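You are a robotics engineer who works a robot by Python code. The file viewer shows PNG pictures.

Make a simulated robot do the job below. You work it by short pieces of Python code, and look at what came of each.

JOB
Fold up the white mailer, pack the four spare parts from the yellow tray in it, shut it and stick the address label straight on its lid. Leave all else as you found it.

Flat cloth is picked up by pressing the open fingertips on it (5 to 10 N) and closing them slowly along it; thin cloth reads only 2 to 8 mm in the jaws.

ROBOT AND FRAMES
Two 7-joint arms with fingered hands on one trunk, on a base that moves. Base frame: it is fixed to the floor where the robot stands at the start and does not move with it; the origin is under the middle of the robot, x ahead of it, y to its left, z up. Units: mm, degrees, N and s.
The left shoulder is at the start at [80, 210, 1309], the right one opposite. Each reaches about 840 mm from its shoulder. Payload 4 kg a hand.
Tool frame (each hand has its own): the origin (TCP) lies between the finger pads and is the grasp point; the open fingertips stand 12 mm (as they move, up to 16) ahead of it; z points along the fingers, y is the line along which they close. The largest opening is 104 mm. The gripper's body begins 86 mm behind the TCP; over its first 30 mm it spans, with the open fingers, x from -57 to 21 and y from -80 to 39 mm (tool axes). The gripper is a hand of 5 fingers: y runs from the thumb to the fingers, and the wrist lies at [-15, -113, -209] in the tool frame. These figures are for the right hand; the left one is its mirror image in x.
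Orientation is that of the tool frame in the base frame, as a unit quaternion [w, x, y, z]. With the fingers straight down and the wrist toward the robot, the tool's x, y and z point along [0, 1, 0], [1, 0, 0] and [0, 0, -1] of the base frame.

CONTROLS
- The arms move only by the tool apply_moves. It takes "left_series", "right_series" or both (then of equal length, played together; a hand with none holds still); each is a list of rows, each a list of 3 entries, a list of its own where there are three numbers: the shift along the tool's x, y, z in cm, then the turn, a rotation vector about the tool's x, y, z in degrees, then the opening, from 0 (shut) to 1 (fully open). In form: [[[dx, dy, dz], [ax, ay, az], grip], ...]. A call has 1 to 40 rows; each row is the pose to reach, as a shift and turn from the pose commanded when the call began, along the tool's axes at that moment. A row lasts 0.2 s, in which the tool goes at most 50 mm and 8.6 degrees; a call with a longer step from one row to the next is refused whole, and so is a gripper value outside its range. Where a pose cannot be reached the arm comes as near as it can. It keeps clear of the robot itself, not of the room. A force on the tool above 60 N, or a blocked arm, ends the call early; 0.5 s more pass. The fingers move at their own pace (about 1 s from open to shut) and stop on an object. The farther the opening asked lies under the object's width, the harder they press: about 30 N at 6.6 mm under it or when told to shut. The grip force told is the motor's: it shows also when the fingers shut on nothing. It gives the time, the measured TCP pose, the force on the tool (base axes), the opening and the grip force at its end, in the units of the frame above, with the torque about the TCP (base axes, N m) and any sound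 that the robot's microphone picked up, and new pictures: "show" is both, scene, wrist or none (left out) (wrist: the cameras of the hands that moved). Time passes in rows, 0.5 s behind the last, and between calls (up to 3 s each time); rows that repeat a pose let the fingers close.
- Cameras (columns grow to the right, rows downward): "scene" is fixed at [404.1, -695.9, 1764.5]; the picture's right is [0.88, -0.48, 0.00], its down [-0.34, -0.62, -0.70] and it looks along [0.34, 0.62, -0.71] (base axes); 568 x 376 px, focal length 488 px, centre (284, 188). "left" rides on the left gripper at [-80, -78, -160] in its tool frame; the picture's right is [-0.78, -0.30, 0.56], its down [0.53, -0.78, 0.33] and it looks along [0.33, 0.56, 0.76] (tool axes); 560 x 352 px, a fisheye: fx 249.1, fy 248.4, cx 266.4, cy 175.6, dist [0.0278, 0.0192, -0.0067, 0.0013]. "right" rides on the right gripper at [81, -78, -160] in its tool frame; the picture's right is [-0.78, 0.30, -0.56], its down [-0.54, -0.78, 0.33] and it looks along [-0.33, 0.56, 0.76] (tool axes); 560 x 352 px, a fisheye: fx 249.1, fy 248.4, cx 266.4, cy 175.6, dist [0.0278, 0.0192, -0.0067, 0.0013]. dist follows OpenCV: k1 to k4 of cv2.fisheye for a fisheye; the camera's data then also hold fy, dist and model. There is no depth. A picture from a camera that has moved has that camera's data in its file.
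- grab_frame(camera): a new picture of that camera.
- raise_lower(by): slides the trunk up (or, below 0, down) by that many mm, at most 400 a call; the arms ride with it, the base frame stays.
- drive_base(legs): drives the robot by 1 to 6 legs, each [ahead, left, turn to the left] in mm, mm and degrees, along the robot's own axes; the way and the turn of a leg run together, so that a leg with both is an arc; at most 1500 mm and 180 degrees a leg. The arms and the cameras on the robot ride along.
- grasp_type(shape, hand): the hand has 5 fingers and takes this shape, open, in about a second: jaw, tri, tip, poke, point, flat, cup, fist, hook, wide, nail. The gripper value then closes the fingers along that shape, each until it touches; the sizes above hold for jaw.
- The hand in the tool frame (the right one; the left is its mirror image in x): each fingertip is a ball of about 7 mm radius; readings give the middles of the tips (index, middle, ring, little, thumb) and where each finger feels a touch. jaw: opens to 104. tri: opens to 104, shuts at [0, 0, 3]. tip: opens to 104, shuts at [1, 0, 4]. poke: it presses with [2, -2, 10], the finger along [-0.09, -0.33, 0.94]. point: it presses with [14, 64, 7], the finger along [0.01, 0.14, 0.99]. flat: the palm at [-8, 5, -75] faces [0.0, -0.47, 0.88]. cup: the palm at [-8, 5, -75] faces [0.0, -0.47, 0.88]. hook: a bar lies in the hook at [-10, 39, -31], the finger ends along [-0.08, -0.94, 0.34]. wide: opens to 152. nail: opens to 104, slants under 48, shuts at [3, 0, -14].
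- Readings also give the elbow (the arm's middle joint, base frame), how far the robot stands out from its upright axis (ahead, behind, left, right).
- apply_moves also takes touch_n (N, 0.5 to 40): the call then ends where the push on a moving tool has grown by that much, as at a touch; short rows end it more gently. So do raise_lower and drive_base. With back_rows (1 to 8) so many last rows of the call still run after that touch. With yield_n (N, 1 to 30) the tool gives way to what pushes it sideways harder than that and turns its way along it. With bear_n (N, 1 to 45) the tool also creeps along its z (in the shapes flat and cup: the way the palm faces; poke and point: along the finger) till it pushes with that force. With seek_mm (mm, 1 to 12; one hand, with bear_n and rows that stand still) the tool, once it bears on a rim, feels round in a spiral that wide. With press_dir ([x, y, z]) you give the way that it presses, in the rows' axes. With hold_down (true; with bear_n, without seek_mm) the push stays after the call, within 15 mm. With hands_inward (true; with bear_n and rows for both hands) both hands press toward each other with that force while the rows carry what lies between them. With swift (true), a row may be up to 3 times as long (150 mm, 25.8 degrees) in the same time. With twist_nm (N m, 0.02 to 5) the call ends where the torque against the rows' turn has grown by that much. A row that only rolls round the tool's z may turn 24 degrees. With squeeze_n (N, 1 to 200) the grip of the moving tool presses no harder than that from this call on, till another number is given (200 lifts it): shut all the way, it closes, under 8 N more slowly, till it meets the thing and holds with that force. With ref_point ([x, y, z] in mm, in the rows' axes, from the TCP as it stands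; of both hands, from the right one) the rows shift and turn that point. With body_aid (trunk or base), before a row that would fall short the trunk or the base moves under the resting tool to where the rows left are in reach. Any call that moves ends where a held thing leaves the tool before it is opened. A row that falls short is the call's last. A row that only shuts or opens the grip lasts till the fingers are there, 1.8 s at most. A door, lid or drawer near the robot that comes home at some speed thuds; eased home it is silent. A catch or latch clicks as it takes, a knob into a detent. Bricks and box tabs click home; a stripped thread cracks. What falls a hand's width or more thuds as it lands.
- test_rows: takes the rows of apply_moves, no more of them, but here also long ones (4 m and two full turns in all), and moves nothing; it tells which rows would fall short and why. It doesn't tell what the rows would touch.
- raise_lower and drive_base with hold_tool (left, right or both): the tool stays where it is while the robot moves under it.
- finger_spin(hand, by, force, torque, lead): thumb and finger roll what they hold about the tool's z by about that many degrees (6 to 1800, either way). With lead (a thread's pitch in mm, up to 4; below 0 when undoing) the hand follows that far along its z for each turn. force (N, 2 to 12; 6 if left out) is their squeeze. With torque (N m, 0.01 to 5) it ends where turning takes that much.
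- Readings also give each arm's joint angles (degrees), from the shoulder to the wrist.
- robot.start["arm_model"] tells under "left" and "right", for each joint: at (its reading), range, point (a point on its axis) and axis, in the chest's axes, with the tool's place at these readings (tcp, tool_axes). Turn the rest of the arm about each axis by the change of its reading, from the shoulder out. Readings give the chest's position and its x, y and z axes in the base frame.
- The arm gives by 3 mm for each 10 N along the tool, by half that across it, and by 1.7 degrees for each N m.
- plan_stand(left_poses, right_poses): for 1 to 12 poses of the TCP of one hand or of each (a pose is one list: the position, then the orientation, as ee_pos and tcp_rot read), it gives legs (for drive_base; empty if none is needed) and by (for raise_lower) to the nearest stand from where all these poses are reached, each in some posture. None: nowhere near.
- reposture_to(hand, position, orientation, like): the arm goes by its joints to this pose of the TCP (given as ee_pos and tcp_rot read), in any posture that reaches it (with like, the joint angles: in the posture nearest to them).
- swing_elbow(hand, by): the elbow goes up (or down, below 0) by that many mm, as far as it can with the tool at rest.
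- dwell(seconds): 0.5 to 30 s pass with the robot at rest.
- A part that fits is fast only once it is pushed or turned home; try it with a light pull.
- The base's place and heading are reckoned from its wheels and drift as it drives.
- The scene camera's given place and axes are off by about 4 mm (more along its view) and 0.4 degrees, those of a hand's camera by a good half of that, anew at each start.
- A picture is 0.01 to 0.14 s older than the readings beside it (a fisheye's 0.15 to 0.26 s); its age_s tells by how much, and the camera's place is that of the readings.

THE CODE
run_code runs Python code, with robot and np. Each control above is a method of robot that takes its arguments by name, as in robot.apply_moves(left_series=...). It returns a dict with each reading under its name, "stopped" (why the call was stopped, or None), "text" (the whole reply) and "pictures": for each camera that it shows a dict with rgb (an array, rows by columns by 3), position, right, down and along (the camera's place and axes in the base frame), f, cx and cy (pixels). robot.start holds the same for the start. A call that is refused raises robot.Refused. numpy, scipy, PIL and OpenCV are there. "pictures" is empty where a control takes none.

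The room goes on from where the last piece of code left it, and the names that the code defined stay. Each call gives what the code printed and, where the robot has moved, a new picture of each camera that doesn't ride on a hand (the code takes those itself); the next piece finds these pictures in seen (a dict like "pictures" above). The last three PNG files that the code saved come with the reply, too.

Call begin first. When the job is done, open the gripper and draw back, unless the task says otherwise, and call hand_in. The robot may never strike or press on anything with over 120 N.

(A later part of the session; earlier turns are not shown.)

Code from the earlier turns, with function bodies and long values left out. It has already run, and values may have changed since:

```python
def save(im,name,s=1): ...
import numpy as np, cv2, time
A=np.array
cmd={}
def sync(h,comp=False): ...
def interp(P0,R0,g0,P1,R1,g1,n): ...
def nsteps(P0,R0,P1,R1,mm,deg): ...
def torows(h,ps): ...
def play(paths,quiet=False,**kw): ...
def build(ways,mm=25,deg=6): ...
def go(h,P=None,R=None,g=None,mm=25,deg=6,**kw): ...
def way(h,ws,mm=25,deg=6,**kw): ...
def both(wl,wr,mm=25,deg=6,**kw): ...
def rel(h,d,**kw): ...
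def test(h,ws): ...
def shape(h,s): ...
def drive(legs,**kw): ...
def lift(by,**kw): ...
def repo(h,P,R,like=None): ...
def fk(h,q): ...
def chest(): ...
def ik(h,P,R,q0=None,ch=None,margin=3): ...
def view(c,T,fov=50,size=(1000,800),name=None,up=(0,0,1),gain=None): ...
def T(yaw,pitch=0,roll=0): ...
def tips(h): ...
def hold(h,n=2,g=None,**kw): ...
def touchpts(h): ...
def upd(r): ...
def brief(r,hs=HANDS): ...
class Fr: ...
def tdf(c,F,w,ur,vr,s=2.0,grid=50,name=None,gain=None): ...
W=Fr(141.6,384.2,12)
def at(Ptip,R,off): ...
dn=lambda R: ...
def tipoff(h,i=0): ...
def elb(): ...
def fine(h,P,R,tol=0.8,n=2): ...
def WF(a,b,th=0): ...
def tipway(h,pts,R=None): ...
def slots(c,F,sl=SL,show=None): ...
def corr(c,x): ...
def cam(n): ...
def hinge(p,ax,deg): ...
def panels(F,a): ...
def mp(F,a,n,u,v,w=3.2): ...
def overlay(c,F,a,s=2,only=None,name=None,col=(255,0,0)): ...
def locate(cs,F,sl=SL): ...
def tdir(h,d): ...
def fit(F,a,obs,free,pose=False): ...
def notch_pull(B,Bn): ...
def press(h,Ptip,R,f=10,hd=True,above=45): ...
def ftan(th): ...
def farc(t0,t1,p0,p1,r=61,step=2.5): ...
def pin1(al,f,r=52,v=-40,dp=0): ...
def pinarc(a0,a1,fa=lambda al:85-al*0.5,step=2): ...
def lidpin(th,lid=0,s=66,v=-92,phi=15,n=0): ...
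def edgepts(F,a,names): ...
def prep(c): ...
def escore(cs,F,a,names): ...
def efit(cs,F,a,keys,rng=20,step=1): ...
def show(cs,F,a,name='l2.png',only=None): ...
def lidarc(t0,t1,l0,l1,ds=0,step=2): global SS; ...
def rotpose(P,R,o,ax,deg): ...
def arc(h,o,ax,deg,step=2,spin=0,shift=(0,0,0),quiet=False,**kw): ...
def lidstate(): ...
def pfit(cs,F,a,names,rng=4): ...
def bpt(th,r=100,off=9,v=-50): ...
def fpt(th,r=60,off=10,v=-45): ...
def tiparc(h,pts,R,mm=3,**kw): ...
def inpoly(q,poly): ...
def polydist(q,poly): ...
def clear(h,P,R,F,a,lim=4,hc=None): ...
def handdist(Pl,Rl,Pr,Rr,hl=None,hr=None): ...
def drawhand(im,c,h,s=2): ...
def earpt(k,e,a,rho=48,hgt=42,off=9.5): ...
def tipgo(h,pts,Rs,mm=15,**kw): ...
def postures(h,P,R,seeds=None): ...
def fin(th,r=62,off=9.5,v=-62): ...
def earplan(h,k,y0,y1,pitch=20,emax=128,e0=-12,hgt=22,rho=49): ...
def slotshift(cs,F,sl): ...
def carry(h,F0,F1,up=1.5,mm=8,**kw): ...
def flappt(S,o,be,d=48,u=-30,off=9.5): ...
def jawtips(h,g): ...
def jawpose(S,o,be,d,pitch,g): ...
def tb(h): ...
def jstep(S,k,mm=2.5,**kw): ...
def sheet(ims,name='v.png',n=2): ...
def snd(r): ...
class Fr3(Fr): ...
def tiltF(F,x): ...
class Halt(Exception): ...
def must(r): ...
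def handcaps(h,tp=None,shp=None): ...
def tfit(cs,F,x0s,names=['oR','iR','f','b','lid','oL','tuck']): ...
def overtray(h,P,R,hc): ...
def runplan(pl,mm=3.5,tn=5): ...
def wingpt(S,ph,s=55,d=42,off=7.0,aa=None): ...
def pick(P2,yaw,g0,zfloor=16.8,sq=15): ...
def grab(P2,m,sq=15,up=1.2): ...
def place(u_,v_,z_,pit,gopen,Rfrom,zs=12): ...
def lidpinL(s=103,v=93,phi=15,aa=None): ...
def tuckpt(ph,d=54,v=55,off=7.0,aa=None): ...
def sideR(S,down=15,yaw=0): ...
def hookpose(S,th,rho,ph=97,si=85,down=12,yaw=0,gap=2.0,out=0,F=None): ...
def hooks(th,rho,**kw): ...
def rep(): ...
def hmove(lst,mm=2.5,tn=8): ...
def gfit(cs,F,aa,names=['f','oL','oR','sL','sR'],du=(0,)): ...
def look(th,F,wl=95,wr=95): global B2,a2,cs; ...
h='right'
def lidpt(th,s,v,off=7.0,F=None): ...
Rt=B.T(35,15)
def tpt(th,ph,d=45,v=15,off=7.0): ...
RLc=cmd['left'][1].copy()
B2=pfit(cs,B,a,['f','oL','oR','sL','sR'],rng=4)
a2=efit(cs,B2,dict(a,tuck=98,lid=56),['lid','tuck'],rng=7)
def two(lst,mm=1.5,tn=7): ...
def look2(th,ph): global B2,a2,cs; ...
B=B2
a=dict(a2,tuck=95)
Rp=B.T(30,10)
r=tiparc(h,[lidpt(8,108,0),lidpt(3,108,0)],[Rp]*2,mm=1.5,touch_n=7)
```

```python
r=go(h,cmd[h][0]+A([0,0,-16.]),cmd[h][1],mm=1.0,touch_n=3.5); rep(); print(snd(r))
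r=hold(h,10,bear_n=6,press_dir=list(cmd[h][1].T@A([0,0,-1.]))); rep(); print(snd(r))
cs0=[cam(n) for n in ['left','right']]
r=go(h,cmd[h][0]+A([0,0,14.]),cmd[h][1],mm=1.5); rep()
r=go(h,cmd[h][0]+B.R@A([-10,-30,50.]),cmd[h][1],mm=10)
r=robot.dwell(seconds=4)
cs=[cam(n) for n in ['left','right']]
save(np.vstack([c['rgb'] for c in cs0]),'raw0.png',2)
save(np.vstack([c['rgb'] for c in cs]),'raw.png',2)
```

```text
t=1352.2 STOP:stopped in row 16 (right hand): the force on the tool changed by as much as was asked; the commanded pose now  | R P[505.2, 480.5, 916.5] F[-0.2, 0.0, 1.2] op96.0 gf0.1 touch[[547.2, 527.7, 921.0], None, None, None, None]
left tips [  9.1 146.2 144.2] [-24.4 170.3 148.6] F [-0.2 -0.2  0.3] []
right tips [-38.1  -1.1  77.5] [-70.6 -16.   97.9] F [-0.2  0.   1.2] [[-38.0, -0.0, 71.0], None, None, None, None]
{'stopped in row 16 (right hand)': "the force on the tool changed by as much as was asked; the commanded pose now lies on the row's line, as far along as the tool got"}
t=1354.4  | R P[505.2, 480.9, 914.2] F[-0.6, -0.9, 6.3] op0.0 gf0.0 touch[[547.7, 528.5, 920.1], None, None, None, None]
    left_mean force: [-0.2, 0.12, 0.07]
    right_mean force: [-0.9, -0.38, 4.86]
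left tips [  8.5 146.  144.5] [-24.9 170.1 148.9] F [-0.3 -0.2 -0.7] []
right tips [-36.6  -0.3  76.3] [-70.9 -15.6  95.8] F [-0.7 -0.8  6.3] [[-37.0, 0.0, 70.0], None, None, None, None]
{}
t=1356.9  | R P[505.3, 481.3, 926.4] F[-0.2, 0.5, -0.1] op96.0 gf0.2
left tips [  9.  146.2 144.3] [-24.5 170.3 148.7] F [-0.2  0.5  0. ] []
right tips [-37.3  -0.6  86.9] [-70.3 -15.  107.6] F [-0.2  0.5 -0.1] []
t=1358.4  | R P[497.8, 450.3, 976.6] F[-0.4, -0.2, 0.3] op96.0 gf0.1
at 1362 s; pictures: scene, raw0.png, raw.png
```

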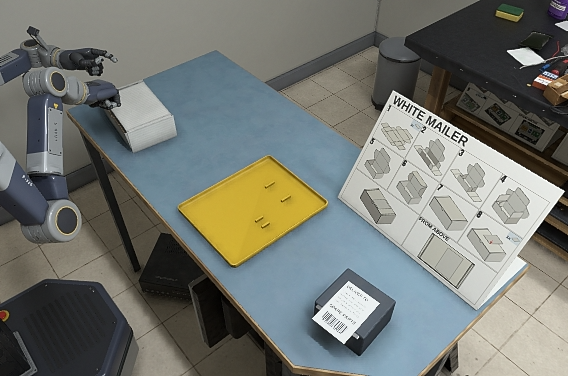

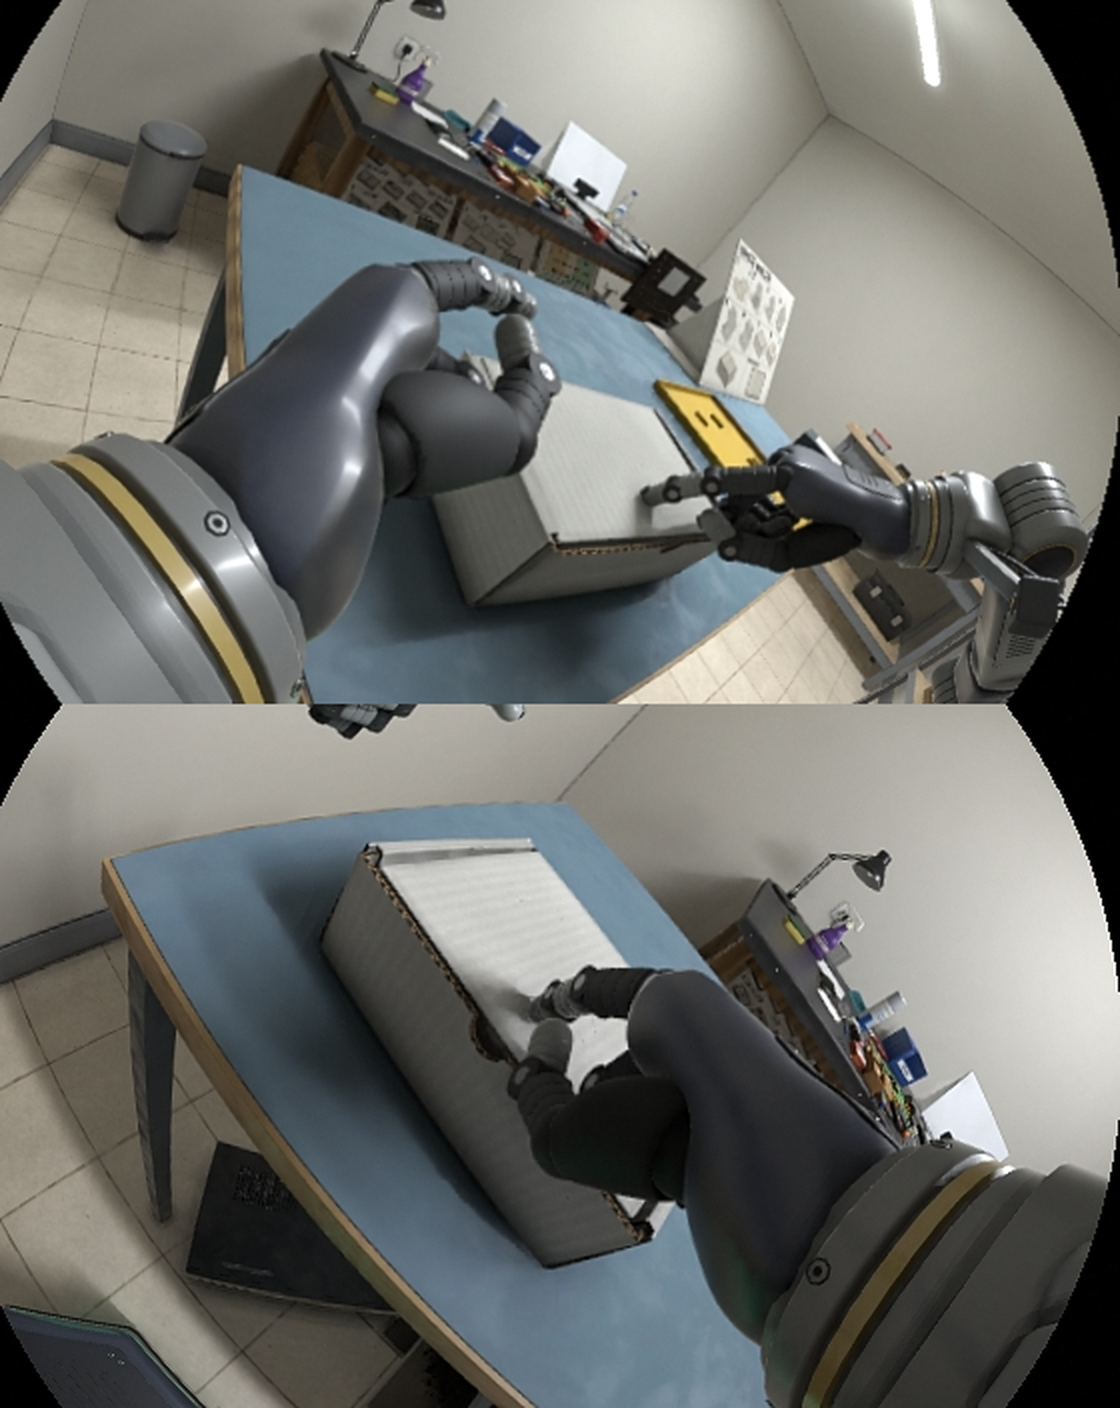

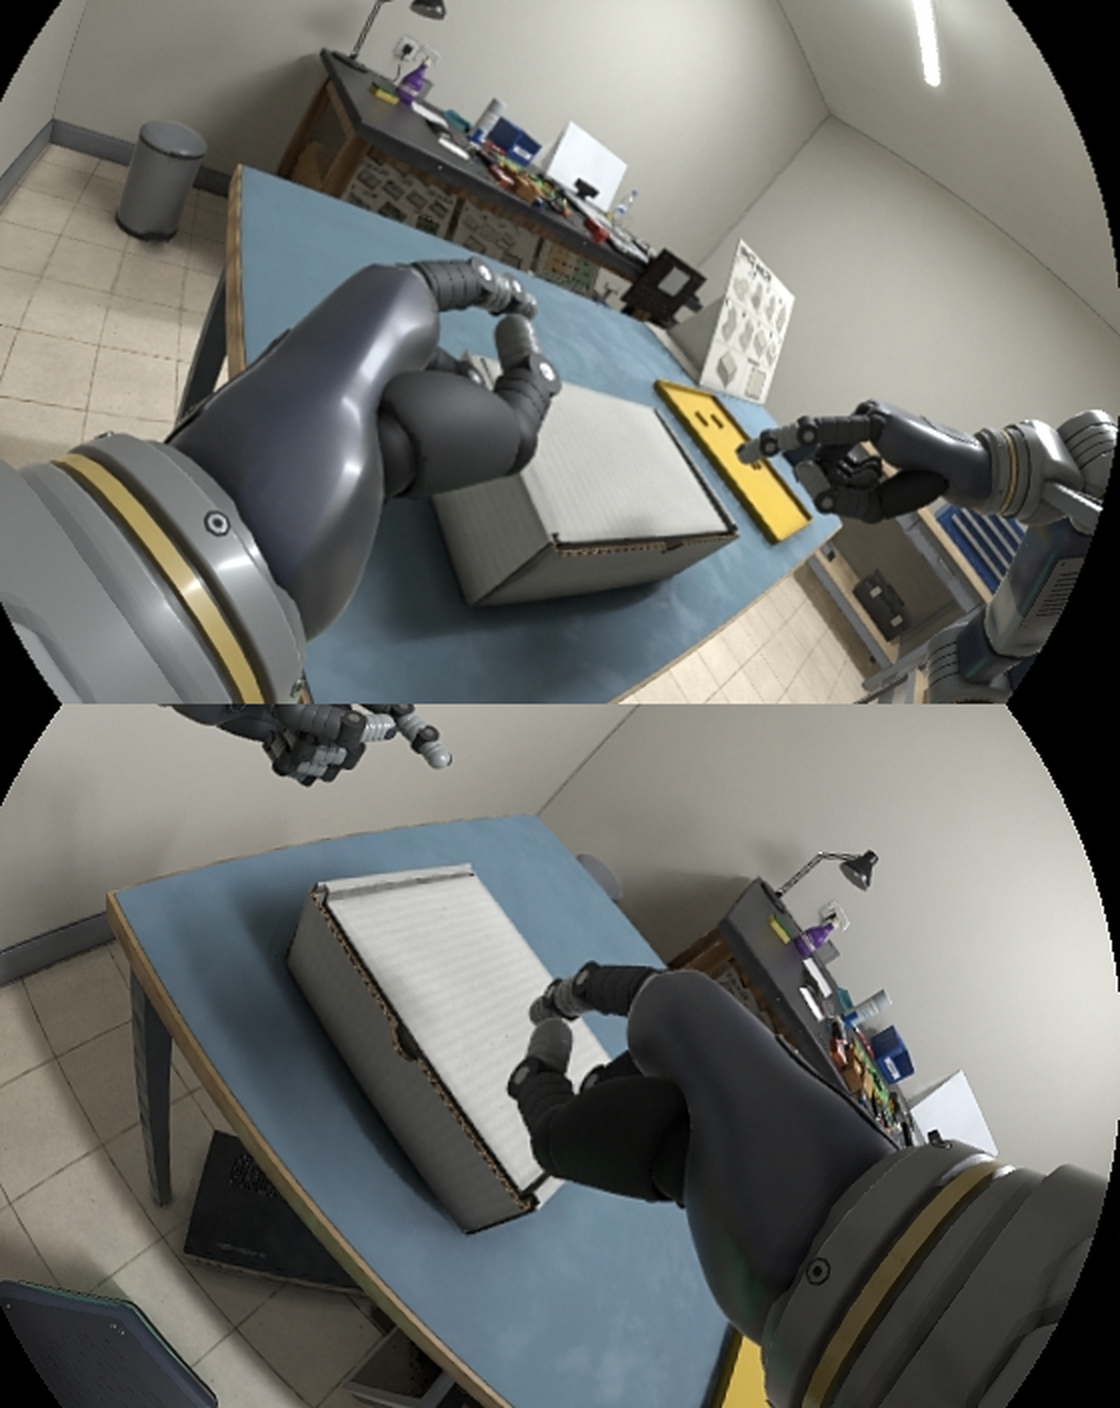

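```python
r=go(h,B(10,-120,150),B.T(0,-8),mm=15); must(r)
c2=cam('right')
a=dict(a,lid=95,tuck=86)
B2=pfit(cs+[c2],B,a,['oL','oR','sL','sR','base'],rng=3); print(B2)
a2=efit(cs+[c2],B2,a,['f'],rng=7); a2=efit(cs+[c2],B2,a2,['b','lid'],rng=4)
show([cs[1],c2],B2,a2,only=['f','b','lid','oL','oR','sL','sR'])
tdf(c2,B2,75,(-100,100),(-130,130),s=4,grid=20,name='t1.png')
print(B.inv(c2['position']))
```

```text
t=1364.5  | R P[605.4, 414.2, 1000.9] F[-0.2, 0.0, 0.0] op96.0 gf0.1
pose shift [ 2.3  2.3 -0.1]
Fr(587.0,533.9,5.0)
{'f': 88.0}
{'b': 89.0, 'lid': 94.0}
[-40.9 -35.4 323.4]
at 1364 s; pictures: scene, l2.png, t1.png
```

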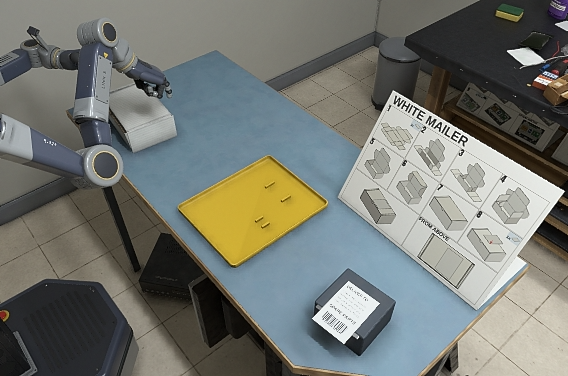

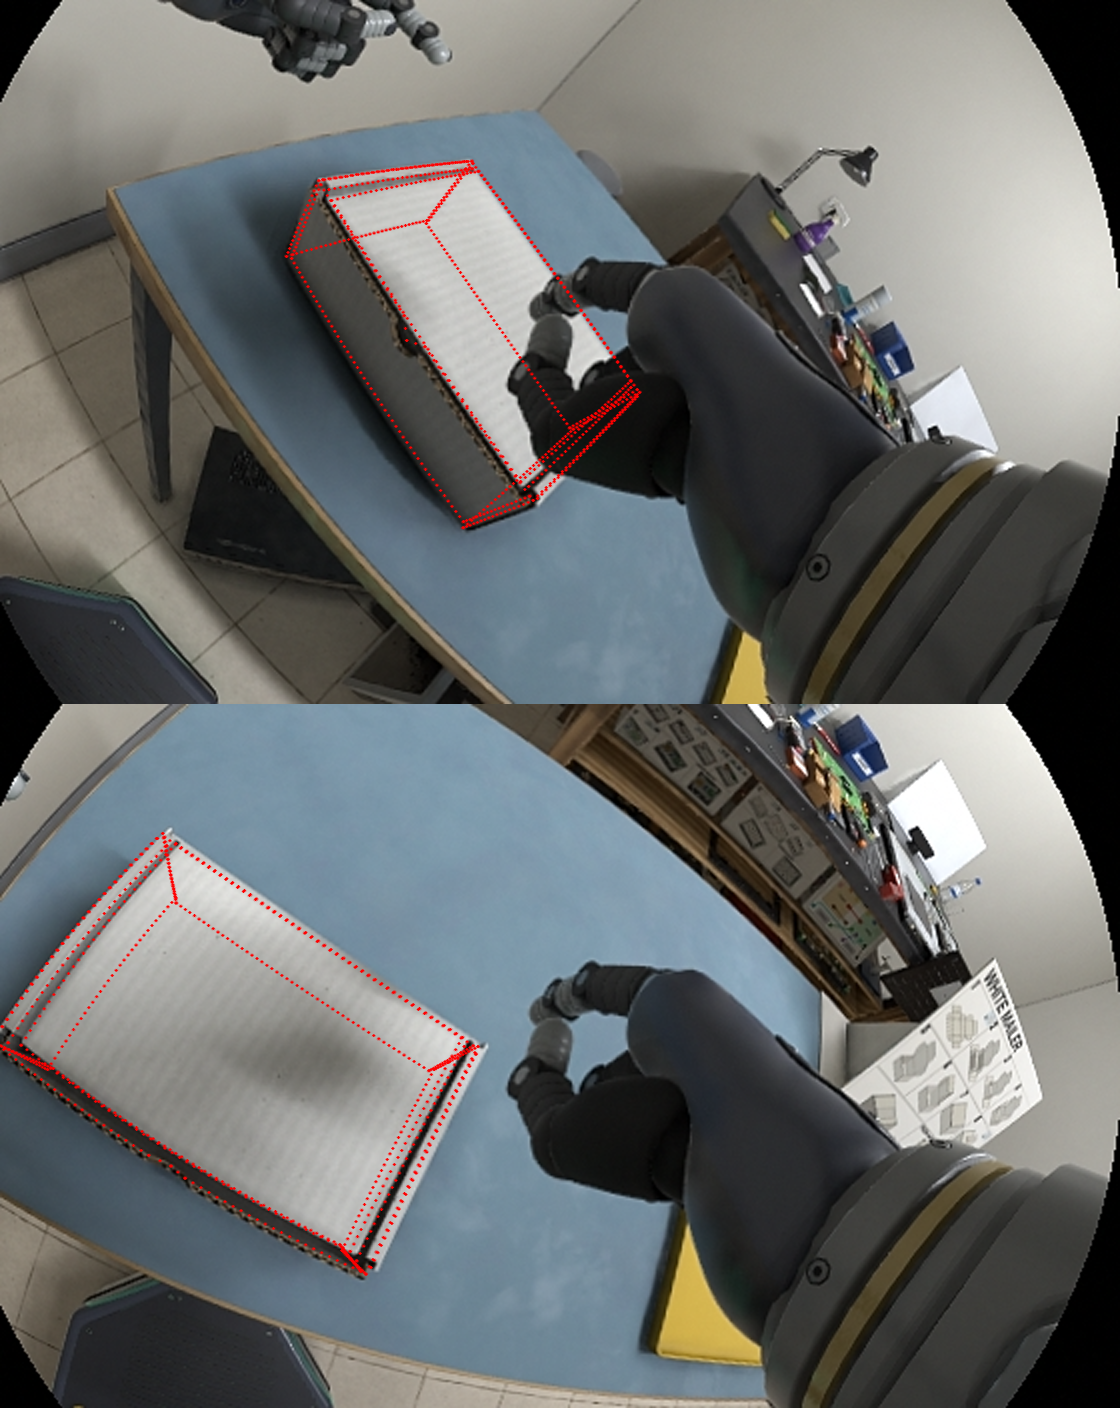

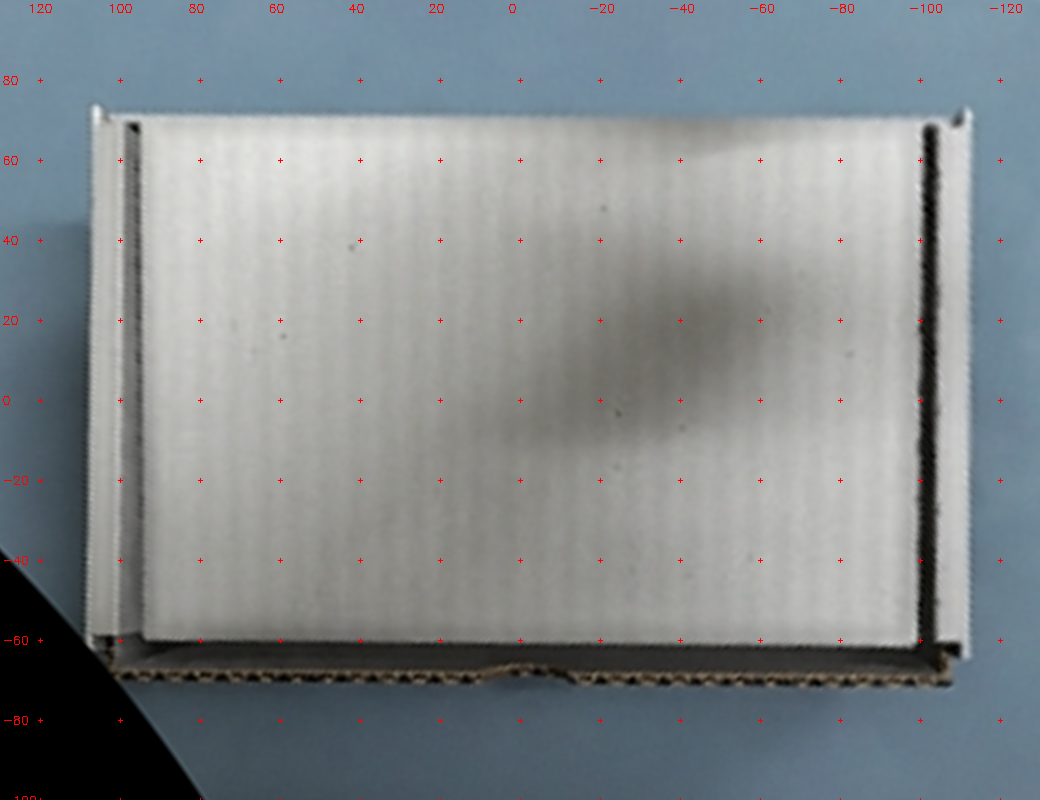

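```python
o=B2(4,-2.3,0); B=Fr(o[0],o[1],B2.th-0.4); a=dict(a,f=84,b=90,lid=93); print(B)
offL=tipoff('left'); offR=tipoff('right')
Rh=B.T(-55,15); Ph=at(B(15,104.5,84),Rh,offL)
Rq=B.T(25,30)
print(handdist(Ph,Rh,at(B(-78,65,62),Rq,offR),Rq), clear('right',at(B(-75,65,62),Rq,offR),Rq,B,dict(a,f=90),lim=8))
test('left',[(Ph+A([0,0,45]),Rh),(Ph,Rh)]); test(h,[(at(B(-110,30,130),Rq,offR),Rq),(at(B(-95,65,62),Rq,offR),Rq),(at(B(-75,65,62),Rq,offR),Rq)]);
```

```text
Fr(591.2,531.9,4.6)
(87, 't1', 'f02') {'f:f01': 7, 'f:f02': -1, 'lid:f02': 5, 'tuck:f02': 3}
every row is in reach
left fingertips at the last pose, as now bent (base frame): [[598.0, 638.0, 936.0], [563.0, 715.0, 973.0], [573.0, 728.0, 978.0], [582.0, 736.0, 982.0], [571.0, 665.0, 954.0]]
every row is in reach
right fingertips at the last pose, as now bent (base frame): [[511.0, 590.0, 911.0], [445.0, 526.0, 927.0], [448.0, 511.0, 931.0], [452.0, 499.0, 934.0], [474.0, 573.0, 919.0]]
at 1364 s; pictures: scene
```

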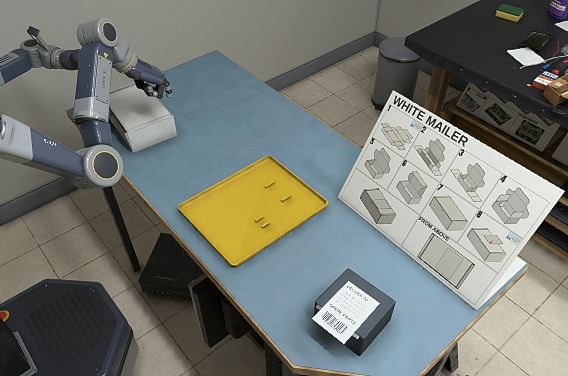

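```python
hl='left'
r=way(hl,[(Ph+B.R@A([0,15,60]),Rh),(Ph+A([0,0,18]),Rh)],mm=12); must(r)
fine(hl,Ph+A([0,0,9]),Rh)
r=go(hl,cmd[hl][0]+A([0,0,-15.]),cmd[hl][1],mm=1.5,touch_n=2.5)
r=hold(hl,9,bear_n=16,hold_down=True,press_dir=list(cmd[hl][1].T@A([0,0,-1.])))
r=way(h,[(at(B(-110,10,135),Rq,offR),Rq),(at(B(-100,65,63),Rq,offR),Rq)],mm=12); must(r)
r=tiparc(h,[B(-85,65,63)],[Rq],mm=2,touch_n=2); rep()
r=tiparc(h,[B(-78,65,63)],[Rq],mm=1,touch_n=6); rep()
r=tiparc(h,[B(-72,65,63)],[Rq],mm=1,touch_n=5); rep()
cs=[cam(n) for n in ['left','right']]
save(np.vstack([c['rgb'] for c in cs]),'raw.png',2)
```

```text
t=1368.7  | L P[569.4, 691.4, 938.5] F[-0.7, 0.2, 0.4] op96.0 gf0.0
t=1372.2 STOP:stopped in row 10 (left hand): the force on the tool changed by as much as was asked; the commanded pose now l | L P[569.6, 689.5, 914.2] F[1.1, -1.5, 2.2] op96.0 gf0.0 touch[[596.6, 635.5, 926.1], None, None, None, None]
t=1374.5  | L P[569.3, 690.5, 905.3] F[-0.7, 0.0, 16.1] op0.0 gf0.1 touch[[599.4, 632.0, 925.3], None, None, None, None]
    left_mean force: [-0.82, -0.5, 10.51]
    left_still pressing with: 16
    right_mean force: [0.18, 0.09, -0.18]
t=1380.5  | R P[444.1, 550.4, 883.6] F[0.1, 0.9, 0.4] op96.0 gf0.1
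    left_still pressing with: 16
t=1382.9 STOP:stopped in row 9 (right hand): the force on the tool changed by as much as was asked; the commanded pose now l | R P[457.7, 551.3, 880.8] F[-1.4, -1.0, -0.1] op96.0 gf0.1 touch[[507.1, 591.3, 907.9], None, None, None, None]
    left_still pressing with: 16
right tip [-88.9  64.9  60.8] F [-1.5 -0.9 -0.1] touch [[-79.1, 65.9, 57.9], None, None, None, None]
left tips [ 15.3 101.3  77.5] [ -9.6 131.1  93.7] F [ 3.3 -4.6 16.9] [[16.0, 99.0, 76.0], None, None, None, None]
right tips [-88.9  64.9  60.8] [-126.2   51.9   68.6] F [-1.5 -0.9 -0.1] [[-79.0, 66.0, 58.0], None, None, None, None]
t=1385.4 STOP:stopped in row 10 (right hand): the force on the tool changed by as much as was asked; the commanded pose now  | R P[462.8, 553.7, 882.0] F[-3.7, -1.2, -1.4] op96.0 gf0.2 touch[[511.5, 595.1, 911.8], None, None, None, None]
    left_still pressing with: 16
right tip [-83.4  68.1  64.4] F [-3.8 -0.9 -1.4] touch [[-74.4, 69.4, 61.8], None, None, None, None]
left tips [ 13.8 102.   77.4] [-11.1 131.8  93.5] F [ 2.6 -2.8 17.7] [[14.0, 100.0, 74.0], None, None, None, None]
right tips [-83.4  68.1  64.4] [-121.4   53.6   69.9] F [-3.8 -0.9 -1.4] [[-74.0, 69.0, 62.0], None, None, None, None]
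t=1387.0 STOP:stopped in row 5 (right hand): the force on the tool changed by as much as was asked; the commanded pose now l | R P[462.6, 554.0, 882.6] F[-4.1, 0.4, -1.8] op0.0 gf0.0 touch[[512.5, 594.4, 913.5], None, None, None, None]
    left_still pressing with: 16
right tip [-84.   69.2  64.8] F [-4.1  0.7 -1.8] touch [[-73.5, 68.6, 63.5], None, None, None, None]
left tips [ 13.9 102.   77.4] [-11.  131.8  93.5] F [ 3.3 -3.3 15. ] [[15.0, 100.0, 74.0], None, None, None, None]
right tips [-84.   69.2  64.8] [-122.1   53.7   70.7] F [-4.1  0.7 -1.8] [[-73.0, 69.0, 64.0], None, None, None, None]
at 1387 s; pictures: scene, raw.png
```

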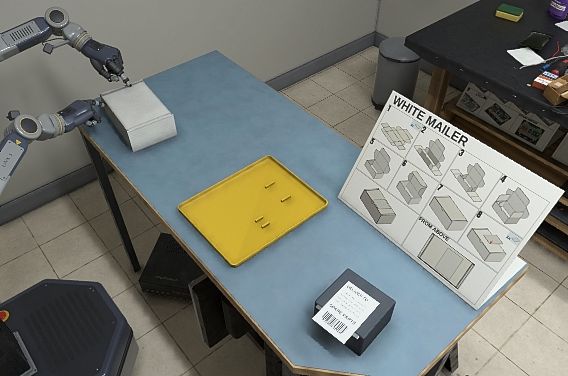

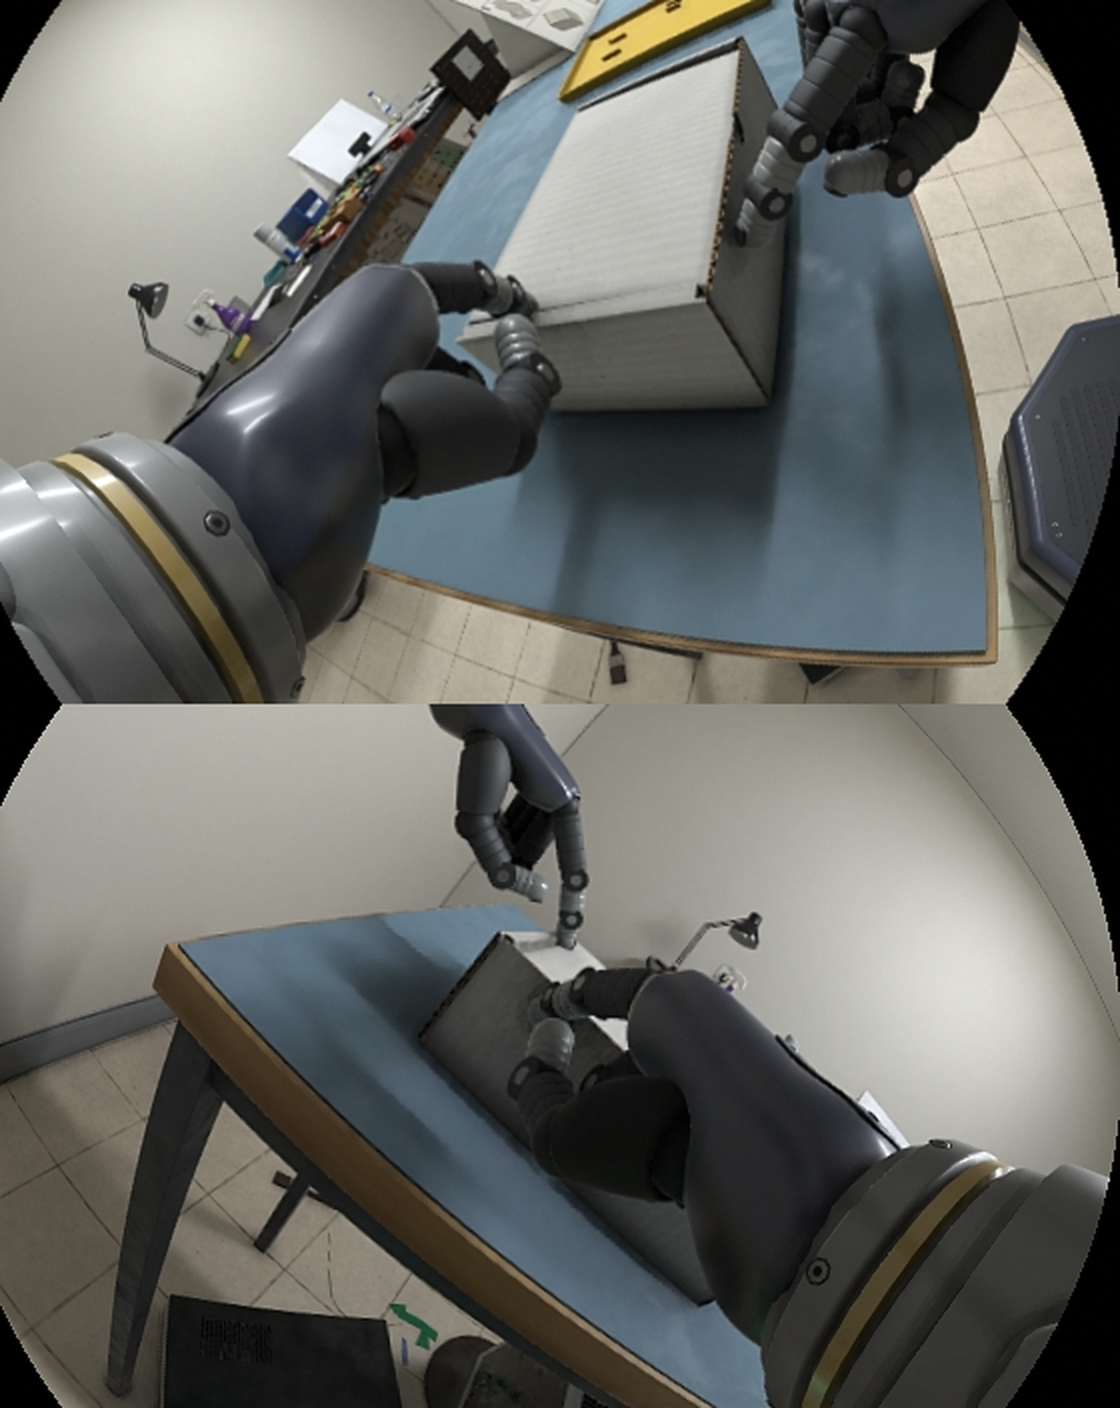

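```python
r=go(h,cmd[h][0]+B.R@A([-16,0,0.]),cmd[h][1],mm=2); must(r)
r=go(hl,cmd[hl][0]+A([0,0,25.]),cmd[hl][1],mm=4); must(r)
r=go(hl,cmd[hl][0]+B.R@A([-20,70,70.]),cmd[hl][1],mm=15); must(r)
r=way(h,[(cmd[h][0]+B.R@A([-5,-10,80.]),cmd[h][1]),(B(25,-95,150),B.T(0,-8))],mm=15); must(r)
c2=cam('right')
tdf(c2,B,75,(-100,100),(-130,130),s=4,grid=20,name='t1.png')
print(B.inv(c2['position']))
save(cam('left')['rgb'],'l.png',2)
```

```text
t=1388.9  | R P[449.1, 551.4, 882.7] F[-0.8, -0.6, -0.1] op96.1 gf0.1
    left_still pressing with: 16
t=1391.2  | L P[569.7, 691.0, 922.5] F[0.9, 0.3, 0.3] op96.0 gf0.1
t=1393.0  | L P[546.1, 756.1, 996.3] F[-0.1, 0.3, -1.2] op0.0 gf0.0
t=1401.1  | R P[623.6, 434.7, 998.1] F[0.0, -0.1, 0.3] op96.1 gf0.0
[-28.3 -16.4 320.1]
at 1401 s; pictures: scene, t1.png, l.png
```

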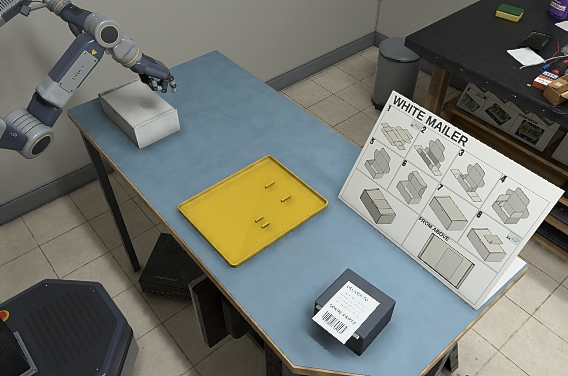

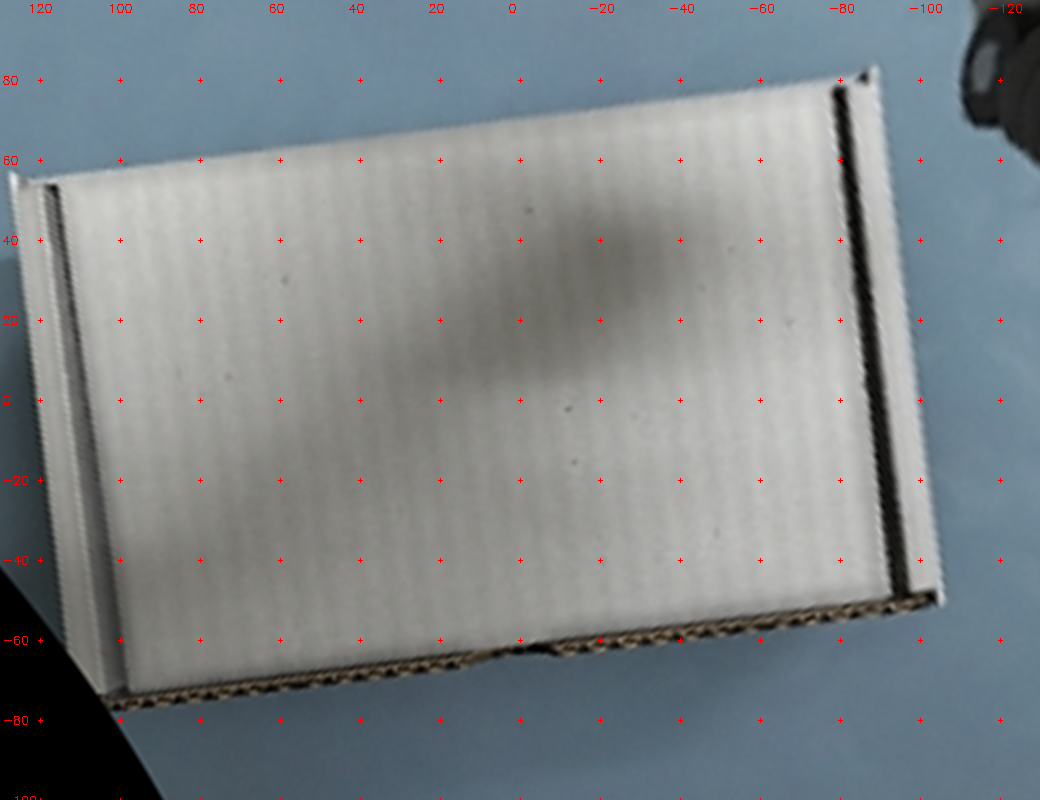

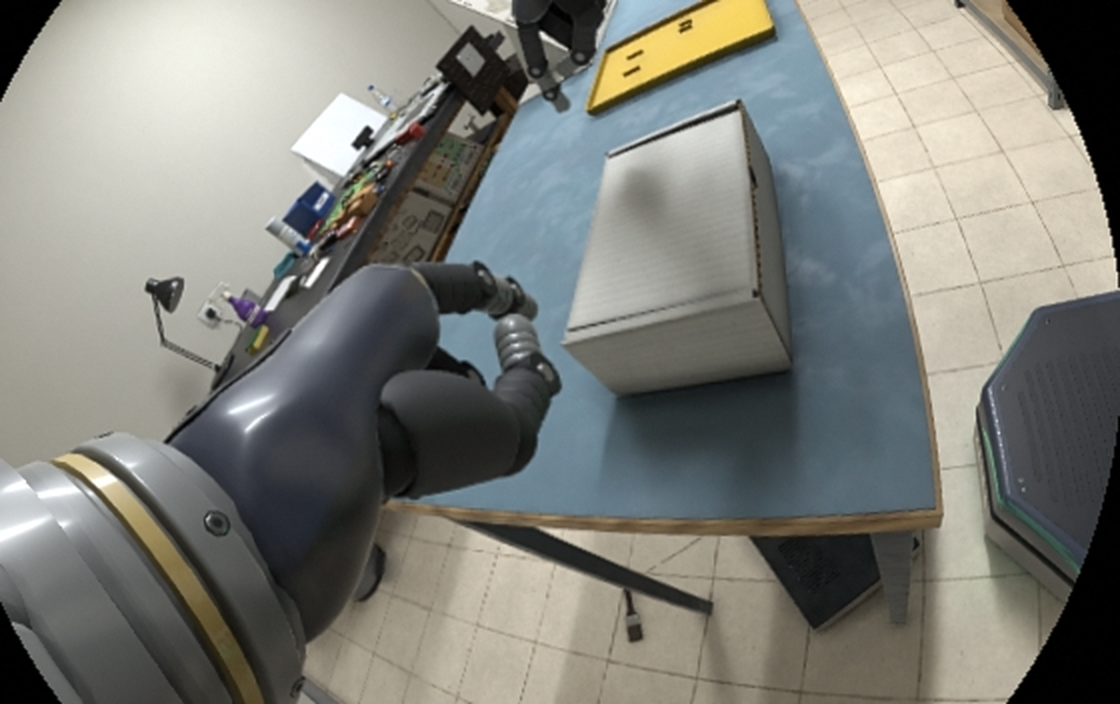

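```python
o=B(2.8,12,0); B=Fr(o[0],o[1],B.th+7.0); a=dict(a,f=90); print(B, W.inv(B.o))
r=go(hl,W(360,230,200),W.T(-25,20),mm=20); must(r)
r=go(h,W(420,-220,200),W.T(0,10),mm=20); must(r)
r=shape(h,'tri')
r=drive([[-50,-430,0]])
print(r['stopped'], r['robot x, y, heading'], W.inv(A(r['robot x, y, heading'][:2]+[850])))
sync('left'); sync('right')
c1=cam('right'); save(c1['rgb'],'l.png',2)
```

```text
Fr(593.1,544.1,11.6) [474.8  62.6   0. ]
t=1403.2  | L P[449.8, 682.5, 1051.5] F[-0.4, -0.8, -1.0] op0.0 gf0.0
t=1405.8  | R P[597.5, 250.2, 1049.4] F[0.1, 0.1, -1.1] op96.1 gf0.0
right tri [[8.5, 57.2, 2.2], [-9.6, 52.3, 3.8], [-24.7, -9.4, -58.4], [-36.0, -9.3, -63.2], [1.1, -57.0, 3.4]] None
t=1409.4  | L P[488.6, 254.8, 1051.3] F[0.1, -0.3, 0.1] op0.0 gf0.1 | R P[638.5, -174.7, 1050.0] F[-0.4, 0.5, 0.0] op96.1 gf0.1
base [116.9, -58.8, 12.2]
None [116.9, -58.8, 12.2] [-116.3 -428.2    0. ]
at 1409 s; pictures: scene, l.png
```

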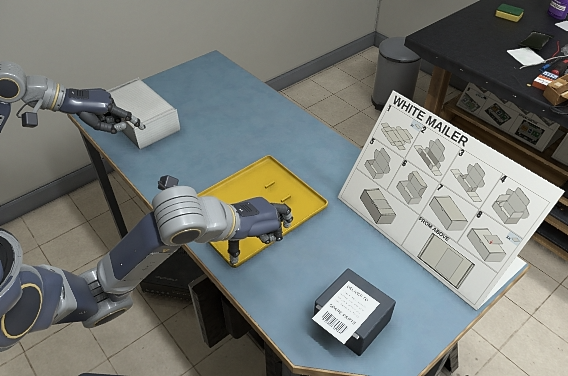

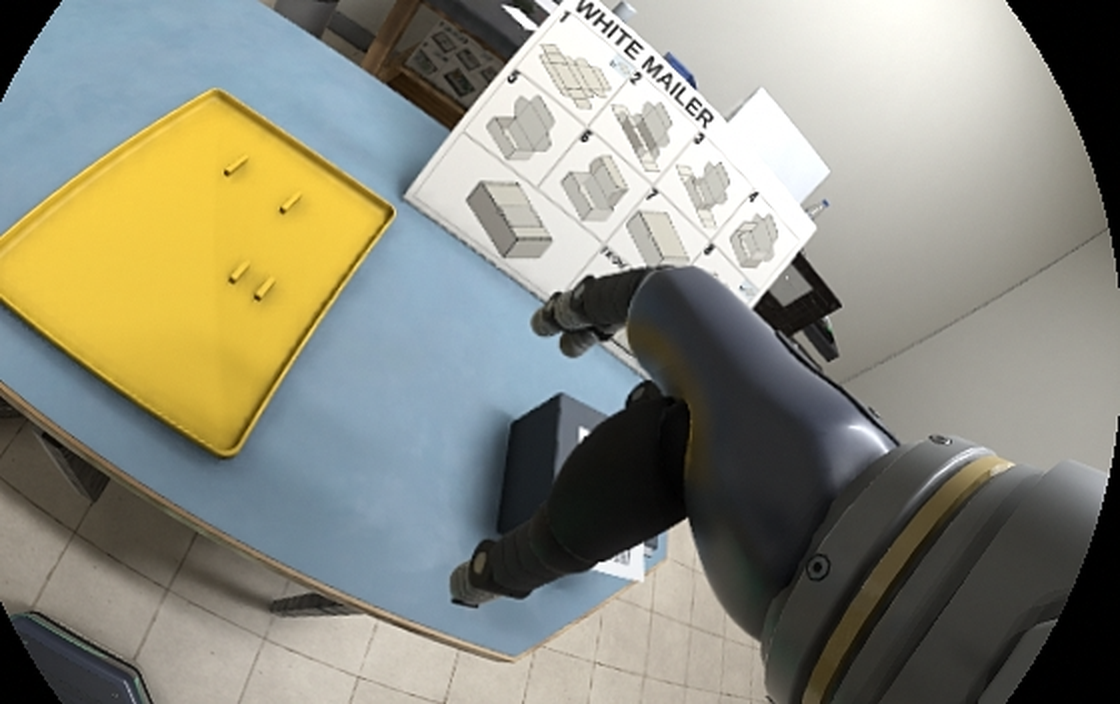

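```python
P=W(470,-920,175); R=W.T(0,-8)
print(test(h,[(P,R)])['text'][:60])
r=go(h,P,R,mm=20); must(r)
c1=cam('right')
r=go(h,W(370,-930,140),W.T(10,35),mm=20); must(r)
c2=cam('right')
save(np.vstack([c1['rgb'],c2['rgb']]),'l2.png',2)
tdf(c1,W,68,(330,600),(-950,-700),s=4,grid=20,name='t1.png')
tdf(c2,W,68,(330,600),(-950,-700),s=4,grid=20,name='t2.png')
print(W.inv(c1['position']),W.inv(c2['position']))
```

```text
every row is in reach
right fingertips at the last pose, as now bent (base frame): [[847.0, -398.0, 1015.0], [851.0, -415.0, 1012.0], [799.0, -443.0, 1080.0], [801.0, -455.0, 1087.0], [735.0, -431.0, 1031.0]]
every row is in reach
right fingertips at the last pose, as 
t=1415.5  | R P[792.0, -417.1, 1024.4] F[-0.1, -0.5, -0.6] op96.1 gf0.1
t=1417.6  | R P[696.6, -451.5, 989.2] F[0.1, 0.5, 0.5] op96.1 gf0.0
[ 416.9 -837.1  348.8] [ 199.  -879.9  228.5]
at 1418 s; pictures: scene, l2.png, t1.png, t2.png
```

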